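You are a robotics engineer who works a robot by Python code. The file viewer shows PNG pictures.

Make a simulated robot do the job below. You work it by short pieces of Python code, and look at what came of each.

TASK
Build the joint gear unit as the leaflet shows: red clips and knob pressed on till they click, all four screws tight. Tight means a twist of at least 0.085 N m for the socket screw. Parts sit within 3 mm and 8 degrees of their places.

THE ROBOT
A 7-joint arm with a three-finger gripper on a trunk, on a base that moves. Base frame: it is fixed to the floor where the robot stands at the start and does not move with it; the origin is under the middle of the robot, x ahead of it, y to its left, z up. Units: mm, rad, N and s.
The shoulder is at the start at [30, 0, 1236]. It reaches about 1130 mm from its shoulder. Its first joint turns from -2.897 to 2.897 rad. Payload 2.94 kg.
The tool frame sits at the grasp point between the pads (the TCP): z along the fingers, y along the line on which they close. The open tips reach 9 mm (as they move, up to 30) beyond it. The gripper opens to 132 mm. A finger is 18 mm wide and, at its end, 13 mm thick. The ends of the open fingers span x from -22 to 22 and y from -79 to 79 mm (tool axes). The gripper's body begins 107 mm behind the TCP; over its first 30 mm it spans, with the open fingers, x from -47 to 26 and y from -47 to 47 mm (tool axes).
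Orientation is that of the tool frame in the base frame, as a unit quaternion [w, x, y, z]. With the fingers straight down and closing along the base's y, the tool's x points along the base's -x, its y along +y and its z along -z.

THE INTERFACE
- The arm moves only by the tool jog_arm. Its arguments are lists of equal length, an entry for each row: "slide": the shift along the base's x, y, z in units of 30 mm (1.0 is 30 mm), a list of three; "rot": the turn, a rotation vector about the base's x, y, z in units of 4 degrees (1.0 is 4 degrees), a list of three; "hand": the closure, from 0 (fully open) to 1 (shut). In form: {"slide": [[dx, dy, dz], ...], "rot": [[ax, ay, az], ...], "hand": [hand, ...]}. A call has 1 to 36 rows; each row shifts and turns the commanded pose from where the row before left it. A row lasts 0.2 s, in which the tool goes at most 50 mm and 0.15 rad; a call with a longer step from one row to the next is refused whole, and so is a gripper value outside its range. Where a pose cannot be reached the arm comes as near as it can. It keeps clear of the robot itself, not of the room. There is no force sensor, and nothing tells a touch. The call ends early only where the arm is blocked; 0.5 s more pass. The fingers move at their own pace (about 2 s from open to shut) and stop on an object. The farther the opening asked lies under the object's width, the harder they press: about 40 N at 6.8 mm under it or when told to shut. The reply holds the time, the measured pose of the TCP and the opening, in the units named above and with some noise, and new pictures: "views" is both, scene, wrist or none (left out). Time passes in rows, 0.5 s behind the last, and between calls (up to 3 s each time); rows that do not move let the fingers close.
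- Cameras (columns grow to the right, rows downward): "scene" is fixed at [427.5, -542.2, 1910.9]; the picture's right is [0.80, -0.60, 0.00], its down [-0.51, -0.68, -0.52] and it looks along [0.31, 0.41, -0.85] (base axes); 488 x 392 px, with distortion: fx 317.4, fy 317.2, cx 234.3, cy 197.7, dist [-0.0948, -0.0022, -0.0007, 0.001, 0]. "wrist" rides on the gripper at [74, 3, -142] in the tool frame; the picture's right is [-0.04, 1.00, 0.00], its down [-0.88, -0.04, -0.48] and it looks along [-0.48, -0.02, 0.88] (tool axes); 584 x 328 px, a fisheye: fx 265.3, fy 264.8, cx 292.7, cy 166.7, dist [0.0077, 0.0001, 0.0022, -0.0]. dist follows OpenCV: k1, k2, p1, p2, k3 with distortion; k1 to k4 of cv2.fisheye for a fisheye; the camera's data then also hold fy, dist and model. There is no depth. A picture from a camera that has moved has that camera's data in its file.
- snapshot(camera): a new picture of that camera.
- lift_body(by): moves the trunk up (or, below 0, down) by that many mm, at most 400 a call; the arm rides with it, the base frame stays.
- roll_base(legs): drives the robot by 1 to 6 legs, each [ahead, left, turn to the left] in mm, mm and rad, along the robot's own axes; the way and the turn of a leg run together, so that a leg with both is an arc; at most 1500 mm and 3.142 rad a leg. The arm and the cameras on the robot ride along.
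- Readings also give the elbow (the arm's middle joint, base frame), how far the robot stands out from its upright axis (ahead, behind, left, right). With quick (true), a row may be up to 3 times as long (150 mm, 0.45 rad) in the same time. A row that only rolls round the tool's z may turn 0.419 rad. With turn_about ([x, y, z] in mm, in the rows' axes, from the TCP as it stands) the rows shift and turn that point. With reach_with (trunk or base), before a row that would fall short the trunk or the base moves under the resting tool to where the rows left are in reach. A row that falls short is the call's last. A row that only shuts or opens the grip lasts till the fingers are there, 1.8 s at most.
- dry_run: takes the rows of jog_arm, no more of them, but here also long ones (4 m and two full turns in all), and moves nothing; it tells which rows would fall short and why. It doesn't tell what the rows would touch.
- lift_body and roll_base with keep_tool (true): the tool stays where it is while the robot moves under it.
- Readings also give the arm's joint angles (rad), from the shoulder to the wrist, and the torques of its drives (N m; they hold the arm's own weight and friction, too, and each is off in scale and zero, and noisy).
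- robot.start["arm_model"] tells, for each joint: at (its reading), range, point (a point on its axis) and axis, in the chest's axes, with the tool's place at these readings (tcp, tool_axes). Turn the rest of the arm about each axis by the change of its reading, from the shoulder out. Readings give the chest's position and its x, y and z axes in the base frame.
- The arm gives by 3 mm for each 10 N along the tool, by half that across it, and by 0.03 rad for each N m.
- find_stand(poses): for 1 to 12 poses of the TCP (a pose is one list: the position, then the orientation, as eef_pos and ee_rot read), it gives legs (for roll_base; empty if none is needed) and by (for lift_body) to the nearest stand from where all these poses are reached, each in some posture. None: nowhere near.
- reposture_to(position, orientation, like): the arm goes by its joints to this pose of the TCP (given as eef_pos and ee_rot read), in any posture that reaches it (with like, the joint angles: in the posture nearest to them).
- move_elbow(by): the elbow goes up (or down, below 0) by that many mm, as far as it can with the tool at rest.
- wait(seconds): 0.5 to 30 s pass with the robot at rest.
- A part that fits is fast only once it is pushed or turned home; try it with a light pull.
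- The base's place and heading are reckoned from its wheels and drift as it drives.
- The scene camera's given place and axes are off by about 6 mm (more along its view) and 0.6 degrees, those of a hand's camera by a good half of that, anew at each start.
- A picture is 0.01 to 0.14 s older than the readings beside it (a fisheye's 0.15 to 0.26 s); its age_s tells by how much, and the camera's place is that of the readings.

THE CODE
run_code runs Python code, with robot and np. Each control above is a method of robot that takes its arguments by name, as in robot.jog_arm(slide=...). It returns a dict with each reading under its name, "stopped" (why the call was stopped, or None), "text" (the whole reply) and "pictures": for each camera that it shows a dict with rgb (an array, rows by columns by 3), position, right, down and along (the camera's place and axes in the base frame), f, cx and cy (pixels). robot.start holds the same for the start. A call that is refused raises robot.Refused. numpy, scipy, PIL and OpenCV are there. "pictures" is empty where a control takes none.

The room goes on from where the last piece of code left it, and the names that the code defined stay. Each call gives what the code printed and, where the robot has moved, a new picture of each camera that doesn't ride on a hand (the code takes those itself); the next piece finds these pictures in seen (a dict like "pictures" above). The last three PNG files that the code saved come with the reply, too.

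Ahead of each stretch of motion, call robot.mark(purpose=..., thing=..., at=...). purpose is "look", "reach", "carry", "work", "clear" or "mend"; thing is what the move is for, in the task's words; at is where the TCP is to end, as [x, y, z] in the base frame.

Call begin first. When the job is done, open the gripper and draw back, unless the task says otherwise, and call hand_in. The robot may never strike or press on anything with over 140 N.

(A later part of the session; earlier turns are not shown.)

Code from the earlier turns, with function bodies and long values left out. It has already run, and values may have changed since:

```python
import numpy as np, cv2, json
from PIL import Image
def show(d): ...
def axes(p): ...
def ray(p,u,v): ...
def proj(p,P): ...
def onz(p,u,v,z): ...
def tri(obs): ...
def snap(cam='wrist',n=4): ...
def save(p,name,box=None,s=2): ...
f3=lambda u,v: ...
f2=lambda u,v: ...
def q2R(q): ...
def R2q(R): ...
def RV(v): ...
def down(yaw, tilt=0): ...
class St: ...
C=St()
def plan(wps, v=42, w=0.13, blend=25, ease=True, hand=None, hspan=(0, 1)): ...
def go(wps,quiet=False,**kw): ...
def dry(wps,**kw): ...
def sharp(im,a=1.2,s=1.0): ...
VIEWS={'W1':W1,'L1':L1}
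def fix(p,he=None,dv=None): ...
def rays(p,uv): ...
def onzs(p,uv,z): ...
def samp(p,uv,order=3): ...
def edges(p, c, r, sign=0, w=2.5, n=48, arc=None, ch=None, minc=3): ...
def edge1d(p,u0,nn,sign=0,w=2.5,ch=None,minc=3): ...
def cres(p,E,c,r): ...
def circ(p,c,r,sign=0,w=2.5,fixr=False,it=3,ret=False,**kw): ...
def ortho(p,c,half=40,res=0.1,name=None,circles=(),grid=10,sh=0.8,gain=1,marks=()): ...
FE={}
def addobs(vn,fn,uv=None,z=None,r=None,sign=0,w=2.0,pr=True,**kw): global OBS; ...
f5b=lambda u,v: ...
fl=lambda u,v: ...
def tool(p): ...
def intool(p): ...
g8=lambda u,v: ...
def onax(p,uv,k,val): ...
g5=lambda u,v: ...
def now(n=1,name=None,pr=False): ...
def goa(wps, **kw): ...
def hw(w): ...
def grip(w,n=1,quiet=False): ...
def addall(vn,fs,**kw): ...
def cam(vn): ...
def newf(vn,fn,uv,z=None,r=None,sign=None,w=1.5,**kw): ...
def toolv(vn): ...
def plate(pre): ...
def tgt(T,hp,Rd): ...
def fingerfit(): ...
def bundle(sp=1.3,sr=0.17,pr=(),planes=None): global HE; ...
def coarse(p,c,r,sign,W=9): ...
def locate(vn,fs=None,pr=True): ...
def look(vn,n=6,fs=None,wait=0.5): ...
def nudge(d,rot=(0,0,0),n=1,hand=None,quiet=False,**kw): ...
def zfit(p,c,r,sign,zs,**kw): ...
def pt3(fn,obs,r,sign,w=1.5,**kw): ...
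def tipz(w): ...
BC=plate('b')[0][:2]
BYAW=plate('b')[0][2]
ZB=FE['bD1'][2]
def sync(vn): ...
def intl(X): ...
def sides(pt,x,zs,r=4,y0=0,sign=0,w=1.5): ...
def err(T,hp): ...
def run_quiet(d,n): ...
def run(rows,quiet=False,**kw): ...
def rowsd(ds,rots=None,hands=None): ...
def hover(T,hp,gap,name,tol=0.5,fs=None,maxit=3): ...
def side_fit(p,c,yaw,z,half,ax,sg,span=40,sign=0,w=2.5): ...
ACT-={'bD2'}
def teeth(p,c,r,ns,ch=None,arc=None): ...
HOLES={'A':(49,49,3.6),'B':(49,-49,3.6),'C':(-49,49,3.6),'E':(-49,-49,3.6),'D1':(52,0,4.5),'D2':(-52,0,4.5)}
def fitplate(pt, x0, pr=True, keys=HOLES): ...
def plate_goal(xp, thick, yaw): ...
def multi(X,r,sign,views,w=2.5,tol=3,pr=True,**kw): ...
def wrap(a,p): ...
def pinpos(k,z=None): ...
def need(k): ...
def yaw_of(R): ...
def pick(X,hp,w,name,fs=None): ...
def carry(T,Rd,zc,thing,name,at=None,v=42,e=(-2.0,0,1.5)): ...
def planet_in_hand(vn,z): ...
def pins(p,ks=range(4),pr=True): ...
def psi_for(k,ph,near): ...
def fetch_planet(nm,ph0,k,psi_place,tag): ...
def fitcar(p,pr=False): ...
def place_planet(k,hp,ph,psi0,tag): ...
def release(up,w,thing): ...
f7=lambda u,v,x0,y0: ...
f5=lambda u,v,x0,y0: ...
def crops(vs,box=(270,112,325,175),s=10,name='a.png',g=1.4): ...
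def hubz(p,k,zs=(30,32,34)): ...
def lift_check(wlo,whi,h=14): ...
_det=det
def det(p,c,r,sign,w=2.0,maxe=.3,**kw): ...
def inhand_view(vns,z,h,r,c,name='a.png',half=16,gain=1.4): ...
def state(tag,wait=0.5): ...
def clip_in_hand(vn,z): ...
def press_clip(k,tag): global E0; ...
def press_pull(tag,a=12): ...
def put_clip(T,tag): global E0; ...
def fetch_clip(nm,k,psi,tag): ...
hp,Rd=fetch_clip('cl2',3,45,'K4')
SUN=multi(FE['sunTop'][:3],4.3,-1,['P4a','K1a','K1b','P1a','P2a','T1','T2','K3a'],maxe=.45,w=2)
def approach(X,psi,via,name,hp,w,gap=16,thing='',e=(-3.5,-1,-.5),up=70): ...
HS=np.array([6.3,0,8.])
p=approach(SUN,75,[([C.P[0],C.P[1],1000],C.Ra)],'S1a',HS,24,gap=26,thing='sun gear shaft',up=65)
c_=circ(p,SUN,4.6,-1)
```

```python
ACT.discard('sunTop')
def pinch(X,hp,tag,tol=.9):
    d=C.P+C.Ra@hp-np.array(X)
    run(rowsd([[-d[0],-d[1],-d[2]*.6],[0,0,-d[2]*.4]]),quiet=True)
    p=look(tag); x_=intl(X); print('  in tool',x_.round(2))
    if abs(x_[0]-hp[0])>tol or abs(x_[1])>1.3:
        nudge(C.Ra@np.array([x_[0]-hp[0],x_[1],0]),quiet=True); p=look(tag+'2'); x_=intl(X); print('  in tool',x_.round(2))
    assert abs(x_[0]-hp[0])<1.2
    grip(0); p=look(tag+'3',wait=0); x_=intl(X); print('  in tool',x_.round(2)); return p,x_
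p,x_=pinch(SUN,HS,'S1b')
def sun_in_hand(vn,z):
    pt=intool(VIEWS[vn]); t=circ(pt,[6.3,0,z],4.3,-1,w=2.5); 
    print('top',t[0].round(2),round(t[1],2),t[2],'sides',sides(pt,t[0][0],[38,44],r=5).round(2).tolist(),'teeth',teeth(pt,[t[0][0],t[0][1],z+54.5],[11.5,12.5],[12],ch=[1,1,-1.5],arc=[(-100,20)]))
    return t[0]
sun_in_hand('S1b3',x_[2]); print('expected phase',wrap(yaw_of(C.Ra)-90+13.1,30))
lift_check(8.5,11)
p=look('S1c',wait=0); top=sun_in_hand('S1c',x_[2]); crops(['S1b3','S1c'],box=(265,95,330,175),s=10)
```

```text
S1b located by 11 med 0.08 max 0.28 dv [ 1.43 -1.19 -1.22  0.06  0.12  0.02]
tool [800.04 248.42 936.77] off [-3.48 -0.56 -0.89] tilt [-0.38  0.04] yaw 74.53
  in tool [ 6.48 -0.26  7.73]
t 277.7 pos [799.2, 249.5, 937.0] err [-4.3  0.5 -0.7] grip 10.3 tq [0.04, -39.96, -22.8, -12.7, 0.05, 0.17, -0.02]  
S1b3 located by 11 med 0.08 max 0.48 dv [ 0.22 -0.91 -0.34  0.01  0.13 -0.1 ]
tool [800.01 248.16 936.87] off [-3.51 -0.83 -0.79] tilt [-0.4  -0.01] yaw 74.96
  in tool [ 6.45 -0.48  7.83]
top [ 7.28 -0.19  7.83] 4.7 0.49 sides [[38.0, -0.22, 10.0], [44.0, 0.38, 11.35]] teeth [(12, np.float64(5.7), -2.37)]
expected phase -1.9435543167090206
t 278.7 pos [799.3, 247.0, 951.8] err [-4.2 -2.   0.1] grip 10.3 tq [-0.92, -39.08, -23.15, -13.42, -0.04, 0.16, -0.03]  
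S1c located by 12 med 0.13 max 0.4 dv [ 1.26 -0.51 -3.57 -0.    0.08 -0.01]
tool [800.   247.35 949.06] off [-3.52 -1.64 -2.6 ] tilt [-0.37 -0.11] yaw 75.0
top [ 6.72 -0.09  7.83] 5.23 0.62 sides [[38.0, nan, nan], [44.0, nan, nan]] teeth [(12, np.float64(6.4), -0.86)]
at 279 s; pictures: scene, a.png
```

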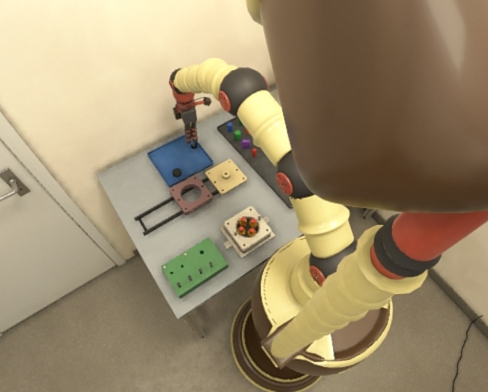

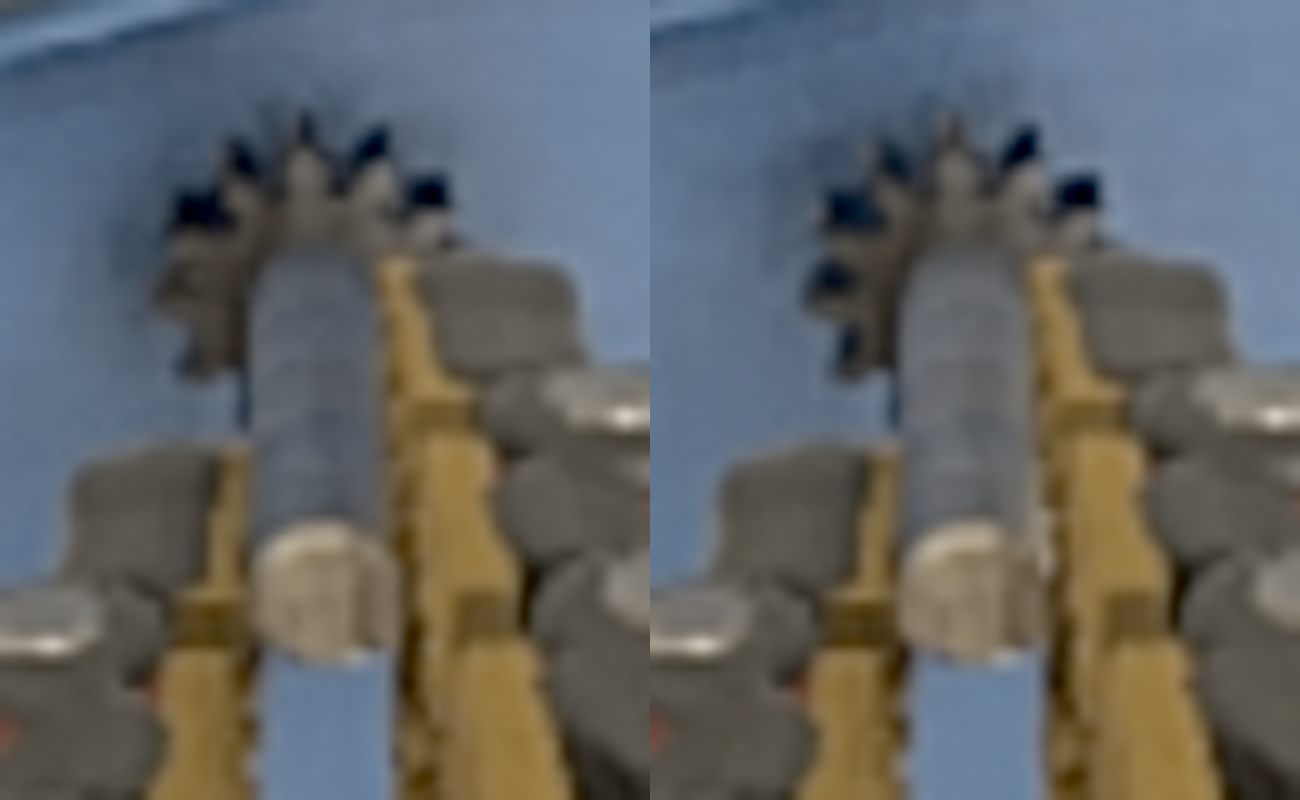

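```python
hp=np.array([6.5,-.25,73.8]); phs=-2.0; Rd=down(85.8)
p=carry(tgt([*BC,ZB+62],hp,Rd),Rd,1015,'sun gear shaft','S1d',at=tgt([*BC,ZB+11],hp,Rd),v=32,e=(-4,-2.8,-.3))
sun_in_hand('S1d',7.83); save(sharp(p['rgb']),'a.png',(210,40,390,190),7)
ZCT=ZB+44.5
def caps(p,ks=range(4)):
    o={}
    for k in ks:
        d_=_det(p,pinpos(k,ZCT),7,-1,w=2.5,maxe=.5,ch=[1,-1,0])
        if d_ is not None: o[k]=d_[1]; print(' cap',k,(d_[1]-pinpos(k,ZCT)).round(2),round(d_[2],2),round(d_[3],2))
    return o
caps(p)
for k in range(4): print(k,teeth(p,[*pinpos(k)[:2],ZB+21.5],[13.5,14.5],[14],ch=[1,0,-1]),round(need(k),1))
ortho(p,[*BC,ZB+21.5],half=48,res=.1,name='b.png',circles=[(*pinpos(k)[:2],16) for k in range(4)])
```

```text
t 283.4 pos [742.8, -187.2, 1016.8] err [-3.1 -0.5 -1.1] grip 10.3 tq [-1.19, -12.78, -14.46, -8.15, -0.01, 0.0, -0.04]  
S1d located by 19 med 0.08 max 1.1 dv [ 1.1  -1.17  0.91 -0.04 -0.03 -0.03]
tool [ 742.39 -188.55 1018.88] off [-3.54 -1.83  0.96] tilt [ 0.08 -0.13] yaw 85.48
top [ 6.54 -0.01  7.83] 3.73 0.12 sides [[38.0, -0.69, 9.34], [44.0, -0.0, 12.1]] teeth [(12, np.float64(3.7), -2.69)]
 cap 0 [-0.74  0.35  0.  ] 7.37 0.22
 cap 1 [-1.    0.01  0.  ] 7.48 0.28
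 cap 3 [-0.26  0.03  0.  ] 7.43 0.22
0 [(14, np.float64(7.4), 8.95)] 9.4
1 [(14, np.float64(2.8), -7.85)] -1.5
2 [(14, np.float64(0.6), -12.24)] 12.7
3 [(14, np.float64(6.9), -1.54)] -2.1
at 284 s; pictures: scene, a.png, b.png
```

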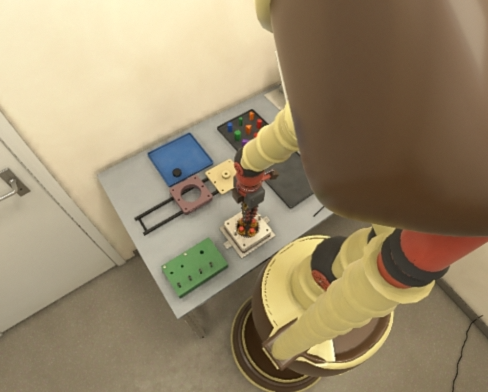

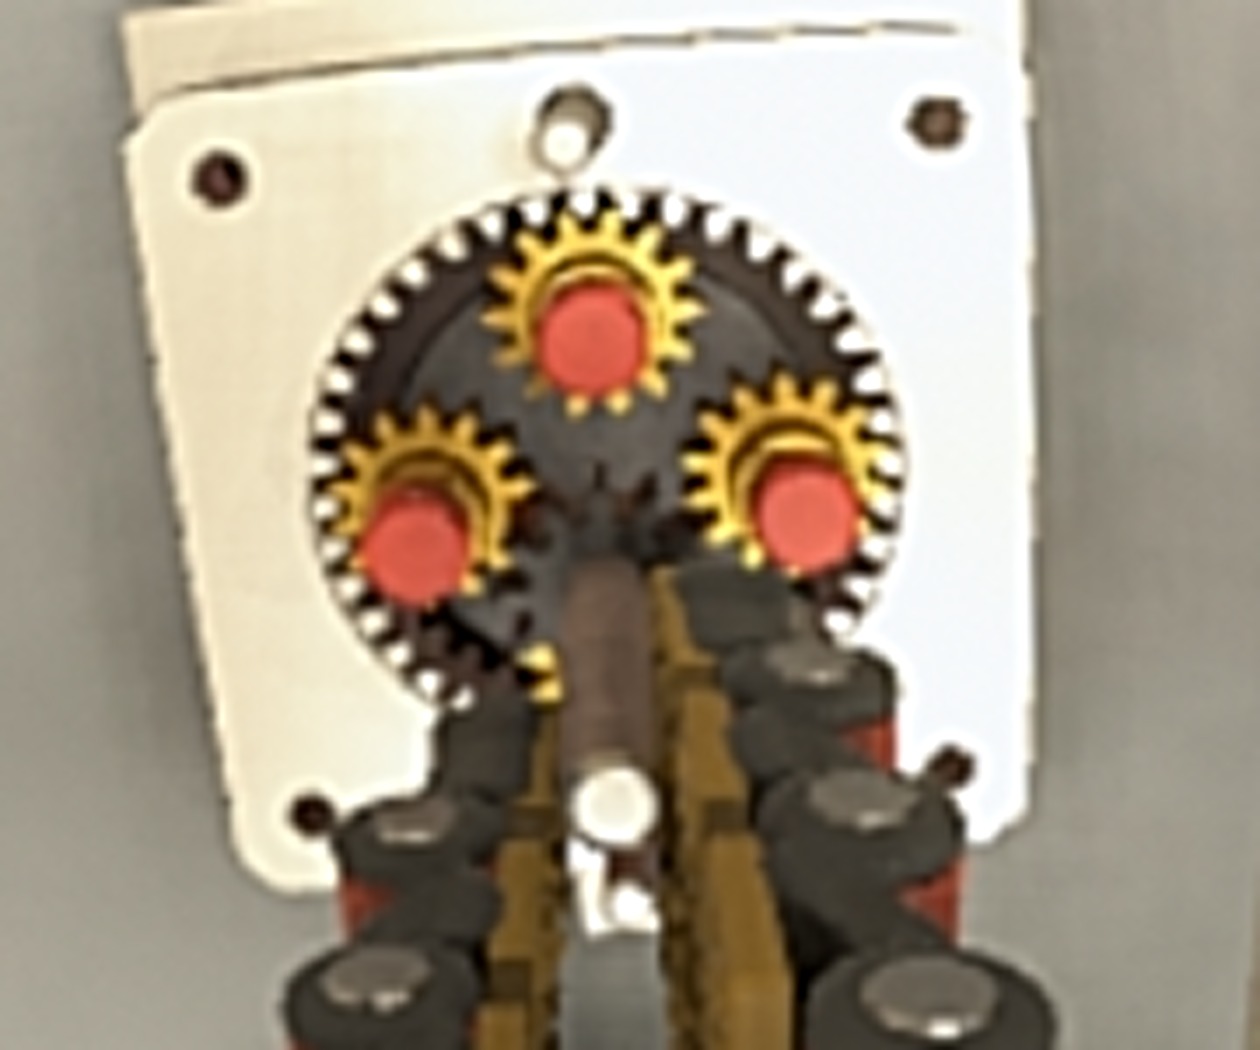

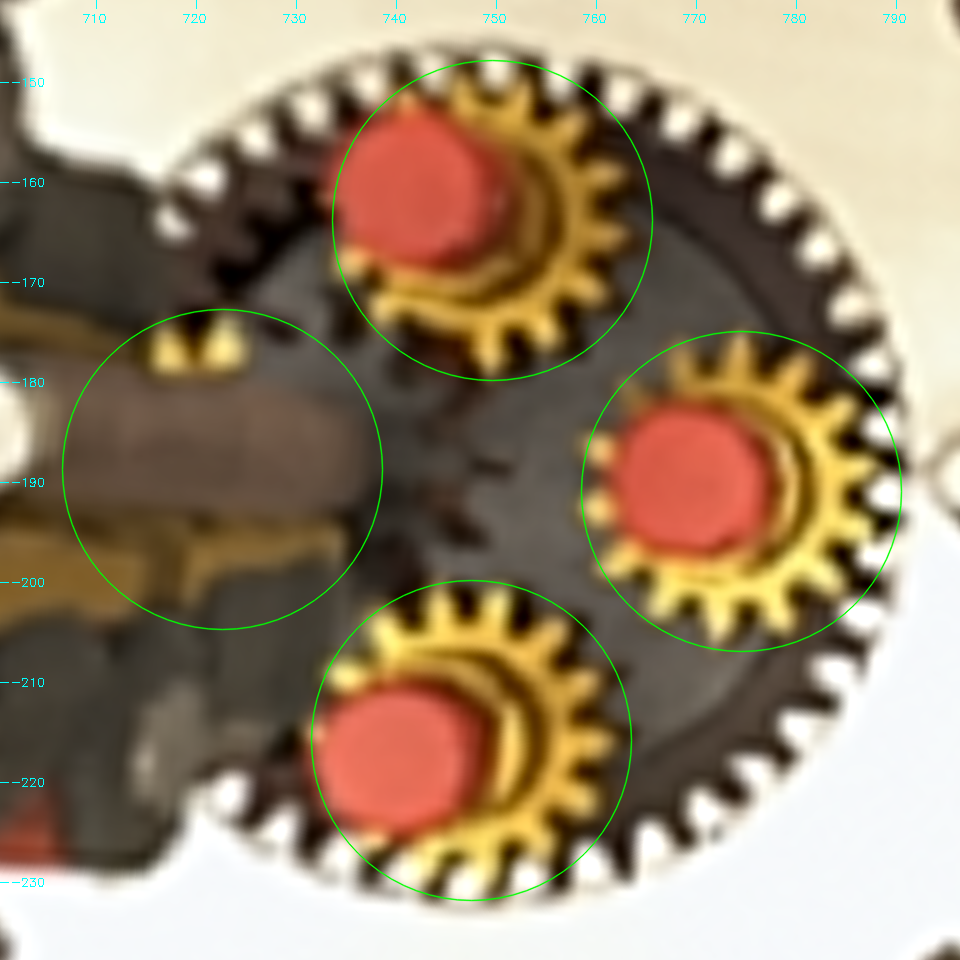

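```python
import inspect
print(C.P, yaw_of(C.Ra), C.e, C.h, hp)
```

```text
[ 742.39069758 -188.55303035 1018.8835737 ] 85.4778058522009 [-3.540491   -1.82702094  0.95795318] 1.0 [ 6.5  -0.25 73.8 ]
at 284 s; pictures: none, as the robot has not moved
```

```python
p=look('S2a',wait=0)
save(p,'a.png',s=2)
ortho(p,[BC[0],BC[1],ZB+21.5],half=55,res=0.1,name='b.png')
print(err(np.r_[BC[:2],ZB+11],hp))
```

```text
S2a located by 19 med 0.08 max 1.13 dv [ 1.11 -1.15  0.89 -0.04 -0.03 -0.03]
tool [ 742.39 -188.54 1018.87] off [-3.54 -1.81  0.94] tilt [ 0.08 -0.13] yaw 85.48
  err [ 0.56  0.78 52.25] tool axes [  0.58  -0.7  -52.25]
[ 0.56071011  0.77900792 52.25188085]
at 284 s; pictures: a.png, b.png
```

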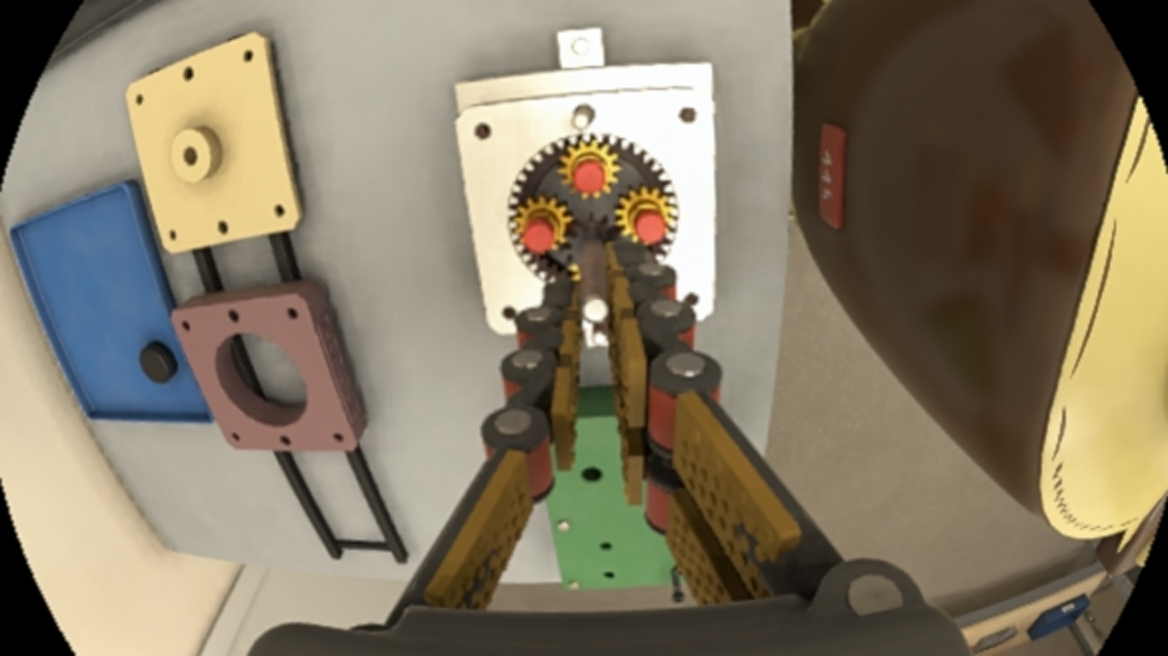

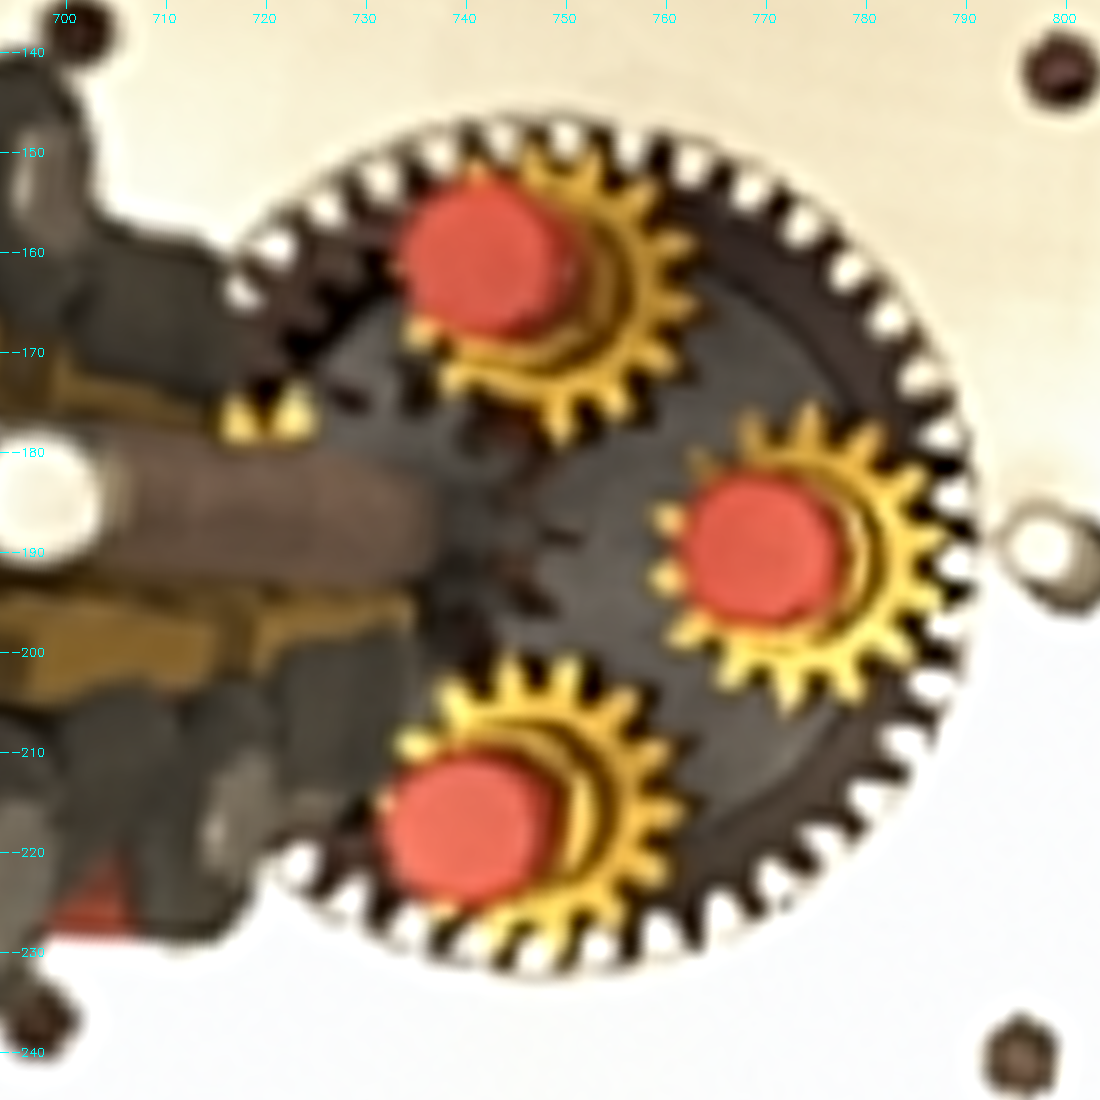

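```python
TS=np.r_[BC[0]-0.4,BC[1],ZB+11]
Rd=down(88.8)
robot.mark(purpose='carry',thing='sun gear shaft',at=list(tgt(TS,hp,Rd)))
goa([(tgt(TS+[0,0,15],hp,Rd),Rd)],v=16)
p=look('S2b'); err(TS,hp)
ortho(p,[BC[0],BC[1],ZB+21.5],half=45,res=0.1,name='b.png')
ortho(p,[BC[0],BC[1],(C.P+C.Ra@hp)[2]+11.5],half=30,res=0.08,name='a.png',gain=1.8,circles=[(BC[0],BC[1],14)])
```

```text
t 285.1 pos [742.0, -188.5, 981.0] err [-3.1 -0.4  0.3] grip 10.3 tq [-0.43, -12.58, -15.0, -7.78, 0.06, 0.12, -0.04]  
S2b located by 18 med 0.1 max 1.15 dv [-0.2  -1.33  0.71 -0.01  0.02 -0.18]
tool [ 741.49 -189.24  980.47] off [-3.58 -1.18 -0.22] tilt [0.13 0.17] yaw 88.71
  err [ 0.13  0.83 13.86] tool axes [  0.14  -0.88 -13.85]
at 286 s; pictures: scene, b.png, a.png
```

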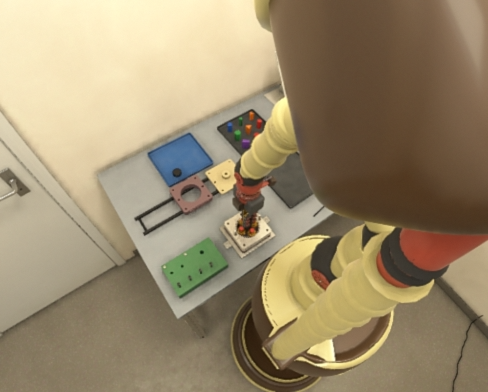

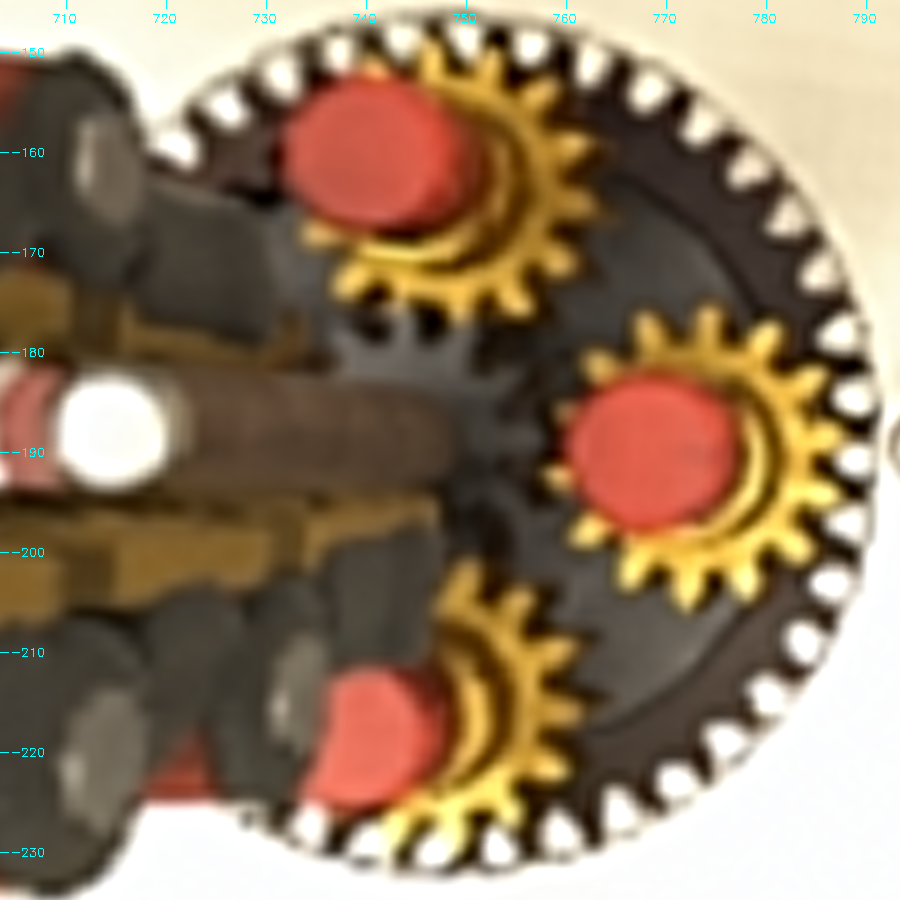

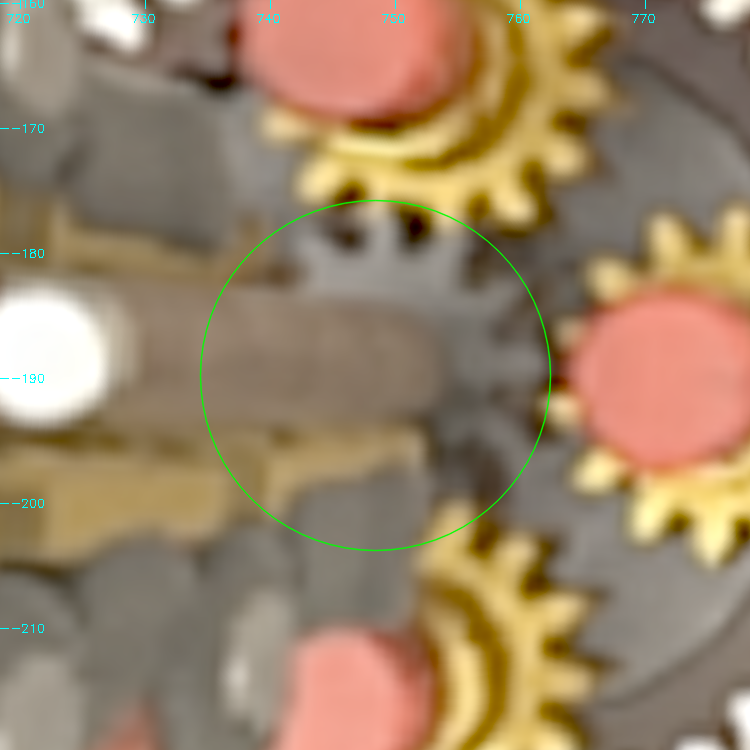

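```python
E0=C.e[2]
run(rowsd([[-0.3,-0.9,-2],[0,0,-2],[0,0,-2]],rots=[[0,0,1],[0,0,0],[0,0,0]]))
p=state('S2c'); err(TS,hp)
sun_in_hand('S2c',7.83)
ortho(p,[BC[0],BC[1],ZB+21.5],half=45,res=0.1,name='b.png',gain=1.4)
```

```text
t 286.6 pos [741.9, -189.6, 973.5] err [-2.9 -0.6 -1.2] grip 10.3 tq [0.13, -12.82, -14.6, -7.33, 0.01, 0.18, -0.04]  
S2c located by 18 med 0.11 max 1.39 dv [ 0.64 -0.55  0.77 -0.02 -0.03 -0.09]
tool [ 741.16 -190.13  974.72] off [-3.61 -1.18  0.04] tilt [0.04 0.13] yaw 89.71
   cap bottom above base 19.1 force ~ 0.9 N
  err [-0.31  0.01  8.1 ] tool axes [-0.31 -0.02 -8.1 ]
top [ 6.54 -0.08  7.83] 3.76 0.19 sides [[38.0, -0.29, 10.29], [44.0, 0.23, 11.65]] teeth [(12, np.float64(9.4), -2.76)]
at 287 s; pictures: scene, b.png
```

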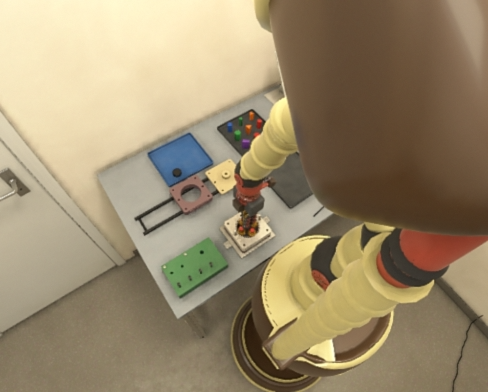

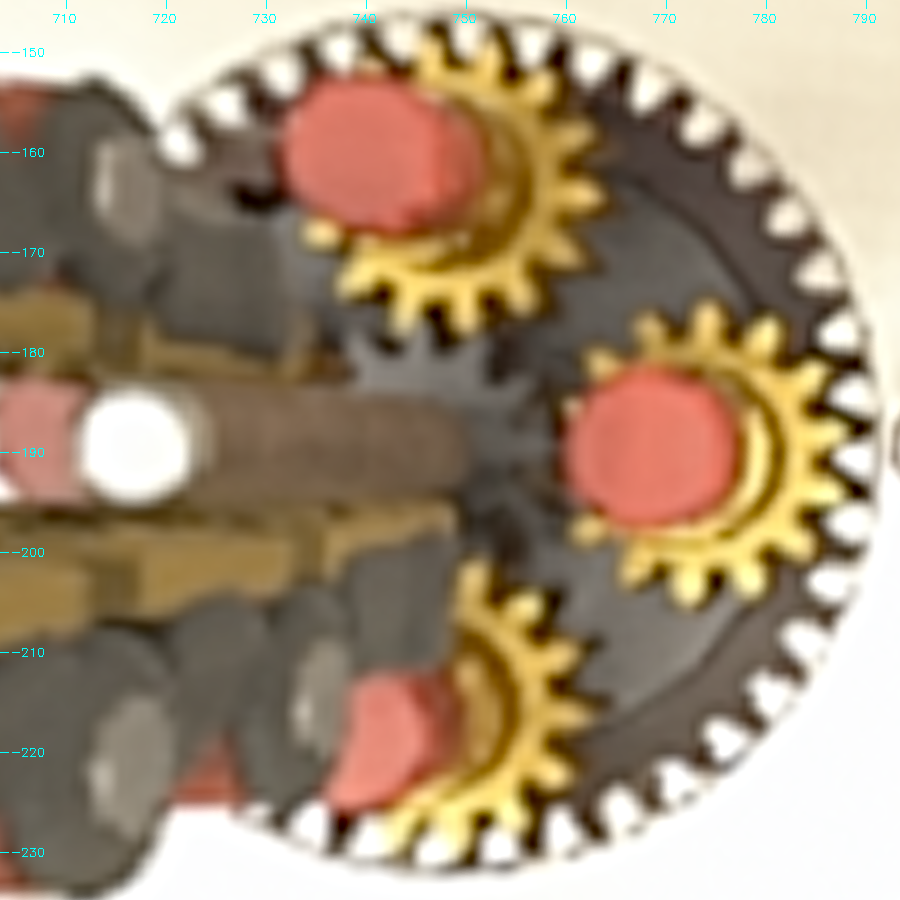

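```python
run(rowsd([[0.3,0,-3],[0.1,0,-3],[0,0,-2],[0,0,-1.3]],rots=[[0,0,-1],[0,0,-1],[0,0,-.5],[0,0,0]]))
p=state('S2d'); err(TS,hp)
sun_in_hand('S2d',7.83)
ortho(p,[BC[0],BC[1],ZB+21.5],half=45,res=0.1,name='b.png',gain=1.4)
```

```text
t 287.9 pos [742.7, -188.4, 966.8] err [-2.5  0.6  1.4] grip 10.3 tq [0.08, -11.83, -12.82, -6.76, 0.04, -0.32, -0.03]  
S2d located by 18 med 0.13 max 1.22 dv [-0.24  0.03  0.26 -0.01 -0.11  0.31]
tool [ 741.86 -190.28  967.15] off [-3.31 -1.33  1.77] tilt [0.08 0.03] yaw 87.72
   cap bottom above base 11.53 force ~ 6.6 N
  err [ 0.44 -0.51  0.53] tool axes [ 0.46  0.49 -0.53]
top [ 6.5  -0.04  7.83] 3.74 0.21 sides [[38.0, -0.26, 10.07], [44.0, 0.11, 11.88]] teeth [(12, np.float64(5.5), 7.42)]
at 288 s; pictures: scene, b.png
```

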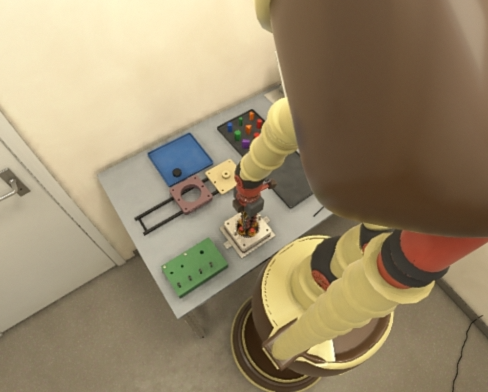

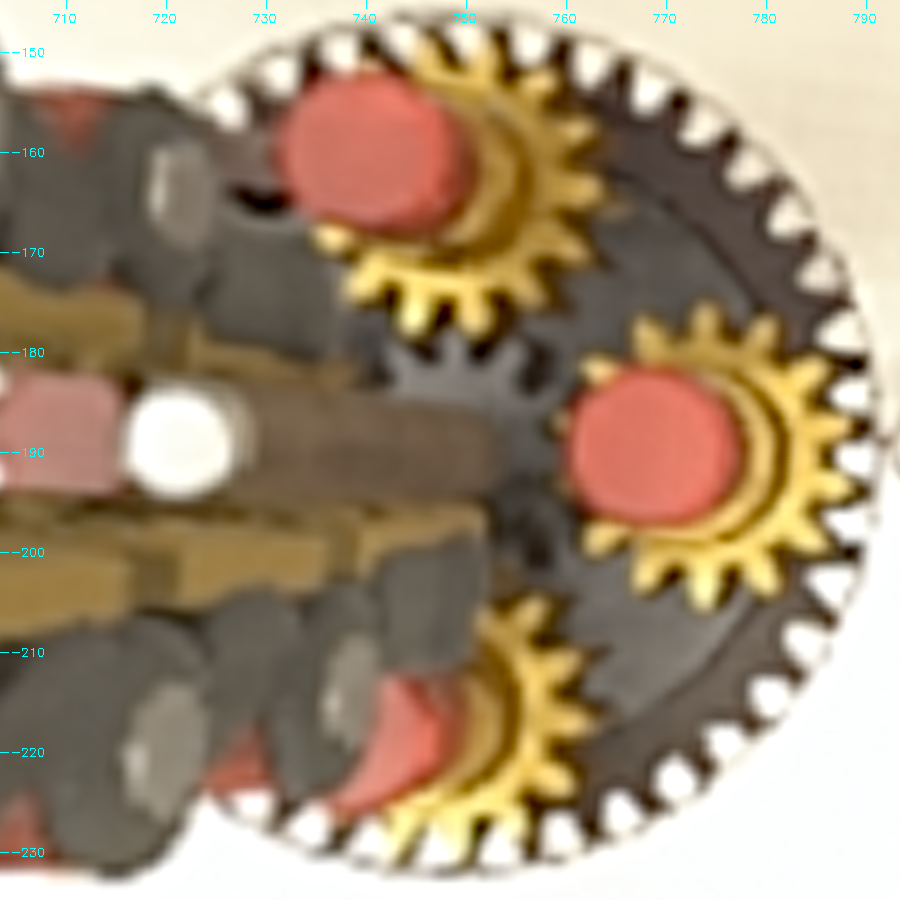

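```python
robot.mark(purpose='clear',thing='sun gear shaft',at=[C.P[0],C.P[1],1015])
run(rowsd([[0,0,1.0],[0,0,0]],hands=[C.h,hw(34)]),quiet=True)
run(rowsd([[0,0,8],[0,0,18],[0,2,18]],hands=[hw(45),hw(60),hw(75)]))
p=look('S3'); save(p,'a.png',s=2)
ortho(p,[BC[0],BC[1],ZB+21.5],half=55,res=0.11,name='b.png',gain=1.3)
t=circ(p,[BC[0],BC[1],ZB+77.3],4.3,-1,w=3); print(t)
```

```text
t 291.2 pos [741.7, -188.4, 1010.2] err [-3.5 -1.4 -0.2] grip 74.4 tq [-0.65, -11.91, -14.65, -7.97, -0.06, 0.23, -0.01]  
S3 located by 22 med 0.15 max 1.28 dv [-0.59 -0.08  0.98 -0.1  -0.03 -0.03]
tool [ 741.27 -188.74 1010.87] off [-3.9  -1.79  0.49] tilt [0.01 0.04] yaw 87.27
(array([ 748.53152541, -190.31997092,  959.12562052]), np.float64(4.236005794259668), 0.32, 48)
at 292 s; pictures: scene, a.png, b.png
```

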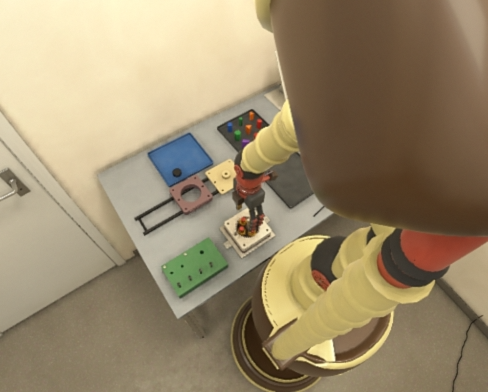

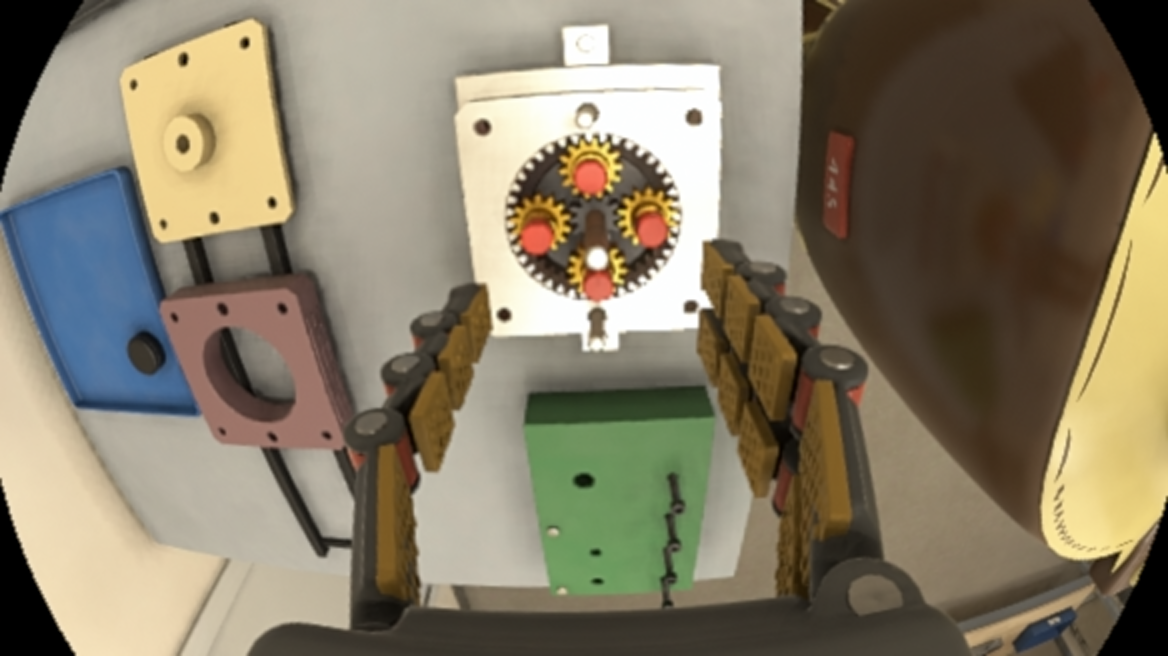

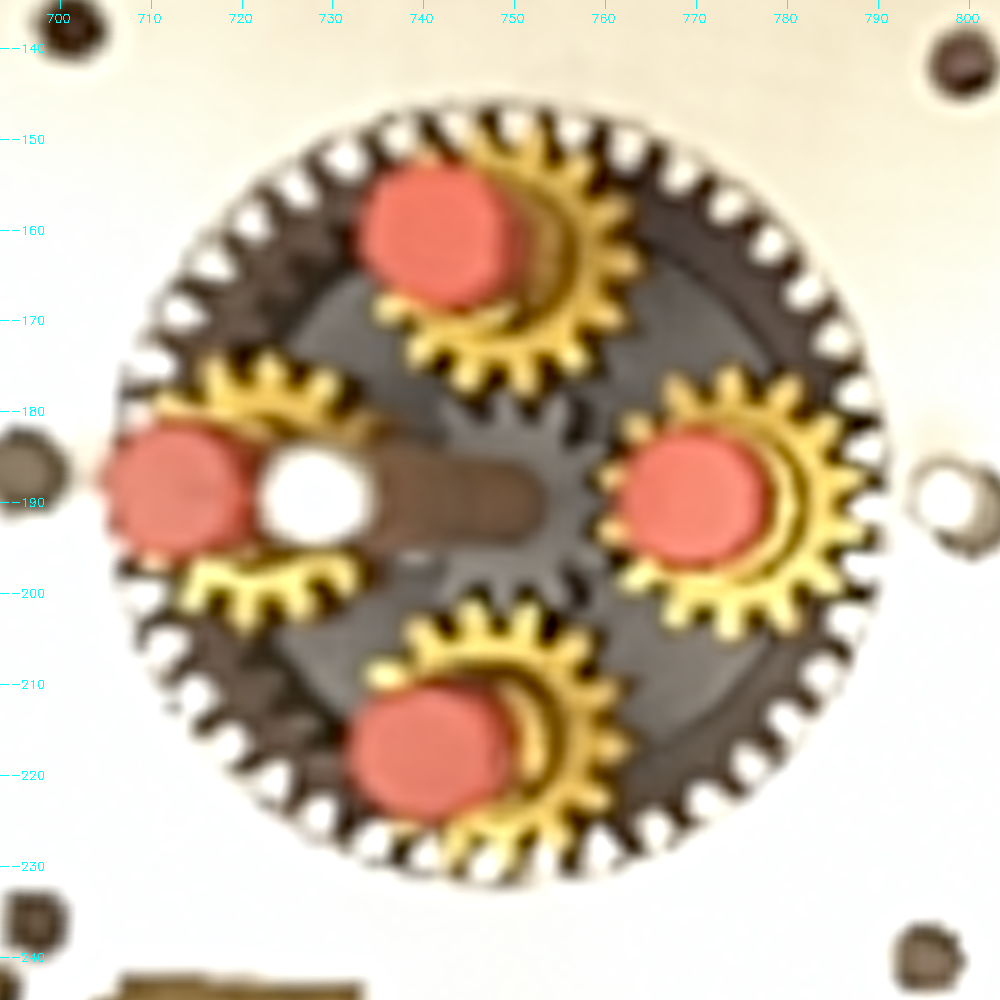

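```python
SUNTOP=t[0].copy()
xs,_=plate('sp'); print(xs,_, FE['spA'])
XS=np.r_[xs[:2],FE['spA'][2]]; psi=90+xs[2]
hp=np.array([0,0,-4.5]); Rd=down(psi); T=tgt(XS,hp,Rd)
C.e=np.array([-3.5,-0.9,-0.5])
robot.mark(purpose='reach',thing='housing',at=list(T))
goa([(np.array([725,-120,1015]),Rd),(T+[0,0,75],Rd),(T+[0,0,22],Rd)],v=42,blend=40,hand=0,hspan=(0,.6))
p=look('H0'); err(XS,hp); save(p,'a.png',s=2)
```

```text
[667.93791124  53.58448599  -2.20429692  48.93713288  51.91729466] 0.18868385470887006 [718.67524013 100.79183428 893.41828781   3.4       ]
t 294.0 pos [668.5, 52.0, 910.7] err [-2.9 -2.5 -0.7] grip 131.8 tq [-0.69, -29.27, -18.65, -8.8, 0.13, 0.07, -0.09]  
H0 located by 4 med 0.09 max 0.48 dv [-0.    1.26 -0.18 -0.39 -0.08  0.  ]
tool [668.53  52.72 910.59] off [-2.91 -1.76 -0.83] tilt [ 0.02 -0.13] yaw 87.85
  err [ 0.59 -0.85 21.67] tool axes [  0.63   0.88 -21.66]
at 295 s; pictures: scene, a.png
```

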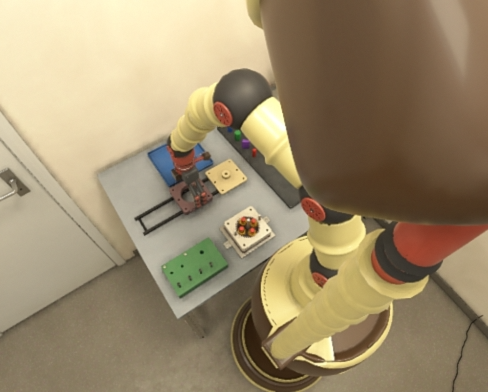

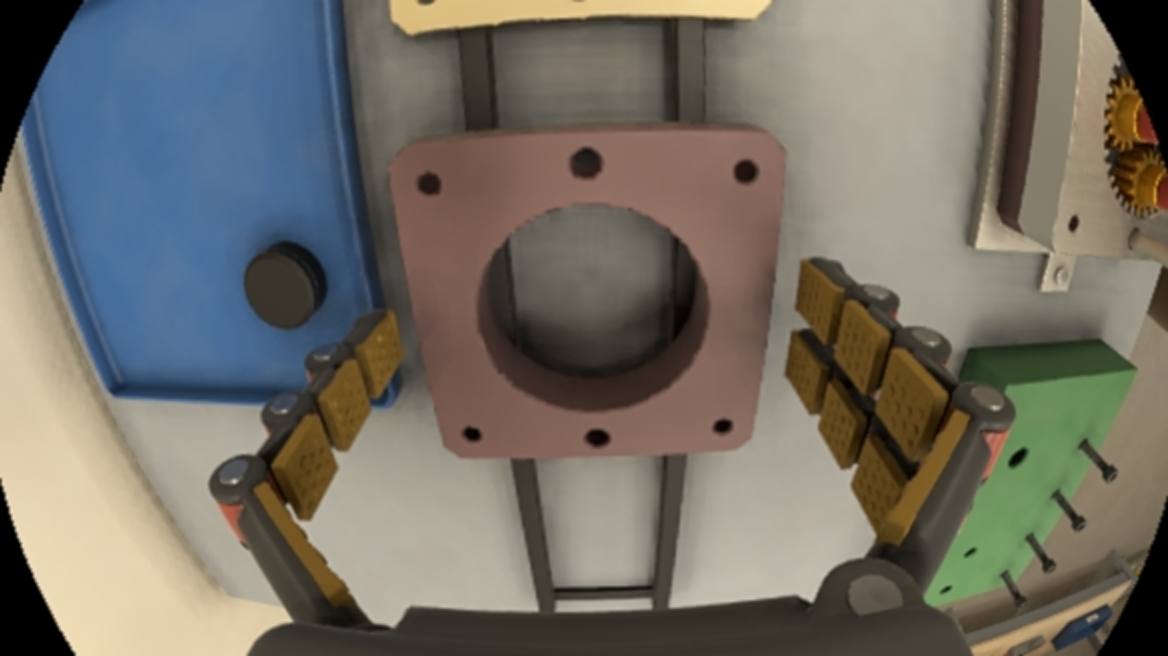

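```python
print(HOLES, sorted(ACT))
pt=intool(VIEWS['H0']); x_=intl(XS); print(x_)
xp=fitplate(pt,np.r_[x_,0,0,0])
print(circ(pt,xp[:3],38,1,w=4))
ortho(p,XS,half=80,res=0.16,name='a.png',gain=1.3)
ortho(p,[681,182,878],half=40,res=0.1,name='b.png',gain=1.5)
```

```text
{'A': (49, 49, 3.6), 'B': (49, -49, 3.6), 'C': (-49, 49, 3.6), 'E': (-49, -49, 3.6), 'D1': (52, 0, 4.5), 'D2': (-52, 0, 4.5)} ['cvA', 'cvB', 'cvC', 'cvD1', 'cvD2', 'cvE', 'cvHub', 'ghole', 'rA', 'rB', 'rC', 'rE', 'sc1', 'sc2', 'spA', 'spB', 'spC', 'spD1', 'spD2', 'spE', 'stud1', 'stud2']
[-0.63056181 -0.87560576 17.16467726]
plate [-0.8  -1.13 17.24 -0.18 -0.15  0.07] 5 0.14
(array([-0.61077601, -1.00673456, 17.23856224]), np.float64(39.426398532587434), 0.44, 48)
at 295 s; pictures: a.png, b.png
```

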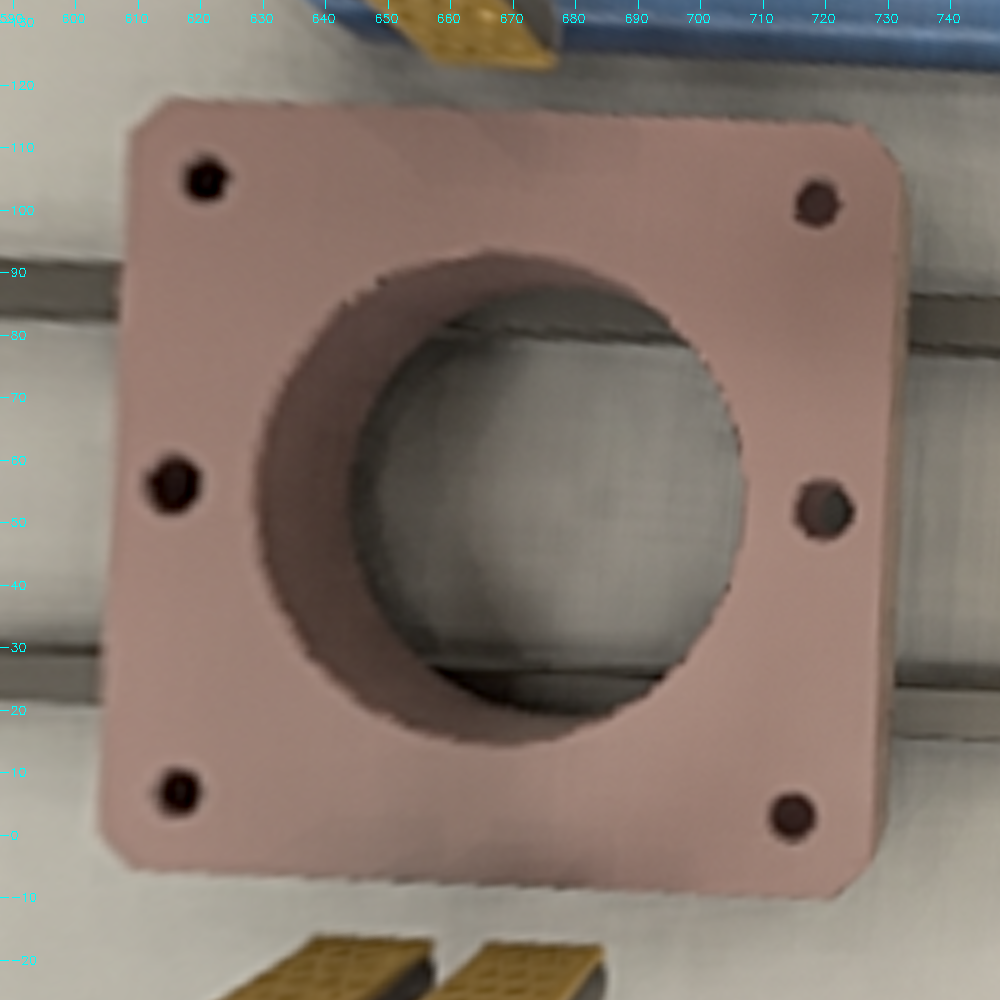

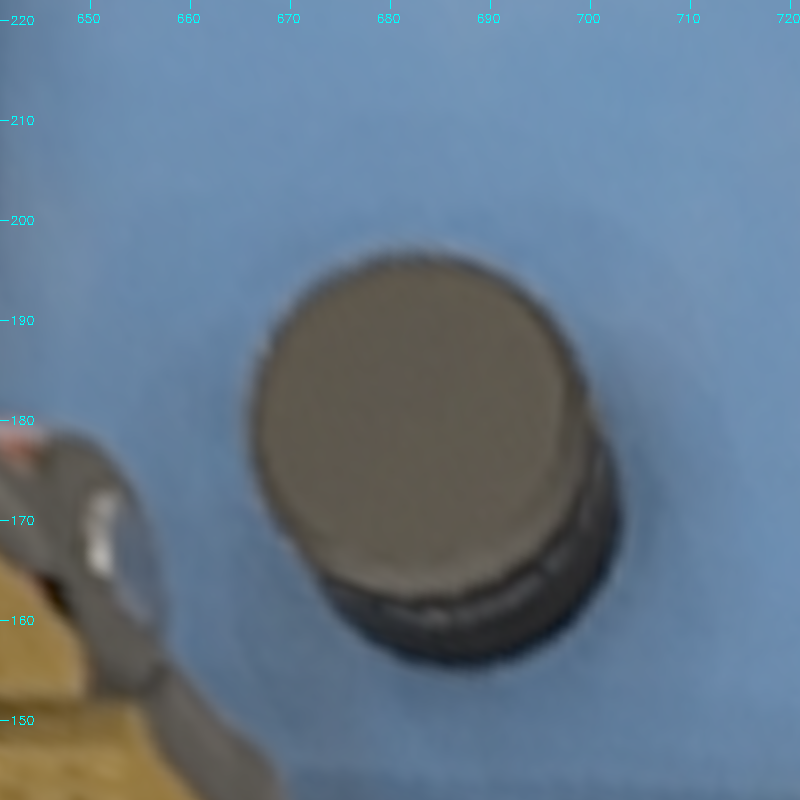

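```python
d=C.Ra@(xp[:3]-hp)
run(rowsd([[d[0],d[1],d[2]*.35],[0,0,d[2]*.4],[0,0,d[2]*.25]]))
grip(115)
p=look('H1',wait=0); pt=intool(VIEWS['H1']); xp=fitplate(pt,np.r_[0,0,-4.5,0,0,0]); save(p,'a.png',s=2)
```

```text
t 296.1 pos [666.7, 55.6, 890.3] err [-4.   0.   0.6] grip 131.8 tq [-0.58, -29.0, -18.89, -9.02, -0.06, 0.22, 0.0]  
t 297.5 pos [666.9, 55.6, 889.8] err [-3.8  0.   0.1] grip 123.7 tq [-0.6, -28.75, -19.51, -9.68, 0.25, 0.47, -0.36]  
H1 located by 6 med 0.23 max 1.15 dv [ 0.71 -3.3  -1.05  0.07 -0.04 -0.32]
tool [667.97  53.21 889.76] off [-2.71 -2.38  0.08] tilt [0.07 0.04] yaw 87.54
plate [-0.16 -0.83 -4.06 -0.54  0.6  -0.6 ] 3 0.14
at 298 s; pictures: scene, a.png
```

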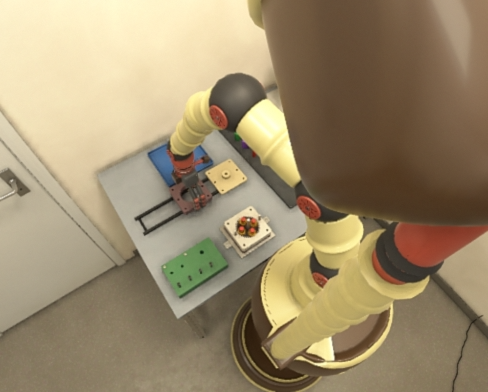

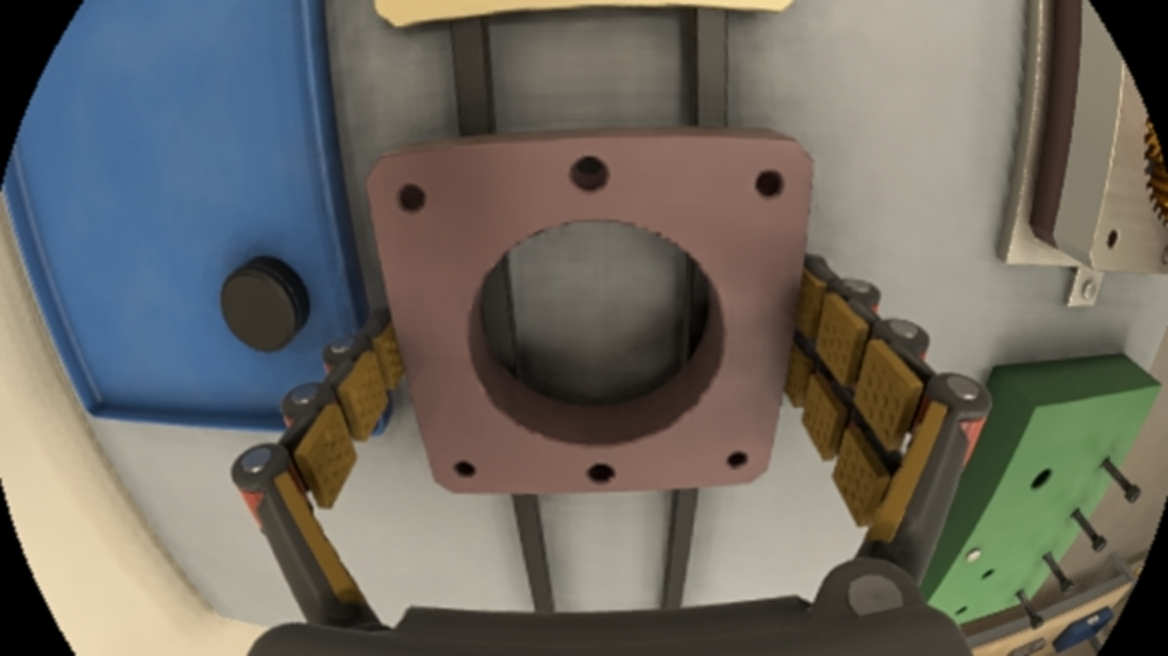

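```python
for k in ['spA','spB','spC','spE','spD1','spD2']: ACT.discard(k)
TP=np.r_[BC[:2],ZB+22]
Rd,hp=plate_goal(np.r_[0,-.6,-4.3,0,0,-.3],24,BYAW)
T=tgt(TP+[0,0,38],hp,Rd)
robot.mark(purpose='carry',thing='housing',at=list(tgt(TP,hp,Rd)))
lift_check(120,127)
e=np.array([-3.6,-1.8,0.2]); Rc=C.eR.T@Rd
go([(np.r_[C.p[:2]+[3,-8],1002],Rc),(np.r_[T[:2],1002]-e,Rc),(T-e,Rc)],v=38,blend=22)
p=look('H2'); pt=intool(VIEWS['H2']); xp=fitplate(pt,np.r_[0,-.6,-4.3,0,0,-.3]); save(p,'a.png',s=2)
```

```text
t 298.6 pos [666.1, 54.9, 903.1] err [-4.6 -0.7 -0.6] grip 123.7 tq [-0.41, -32.17, -21.51, -10.64, 0.03, 0.39, -0.03]  
t 302.1 pos [748.3, -190.1, 960.8] err [-3.7 -1.5 -0.5] grip 123.7 tq [-0.71, -15.14, -16.14, -7.73, 0.01, 0.07, 0.02]  
H2 located by 10 med 0.09 max 1.01 dv [ 1.17 -1.13  0.47  0.03  0.   -0.04]
tool [ 747.42 -189.86  960.37] off [-4.59 -1.31 -0.95] tilt [ 0.07 -0.04] yaw 87.79
plate [-0.28 -0.74 -2.1  -0.3  -1.53 -0.45] 4 0.15
at 303 s; pictures: scene, a.png
```

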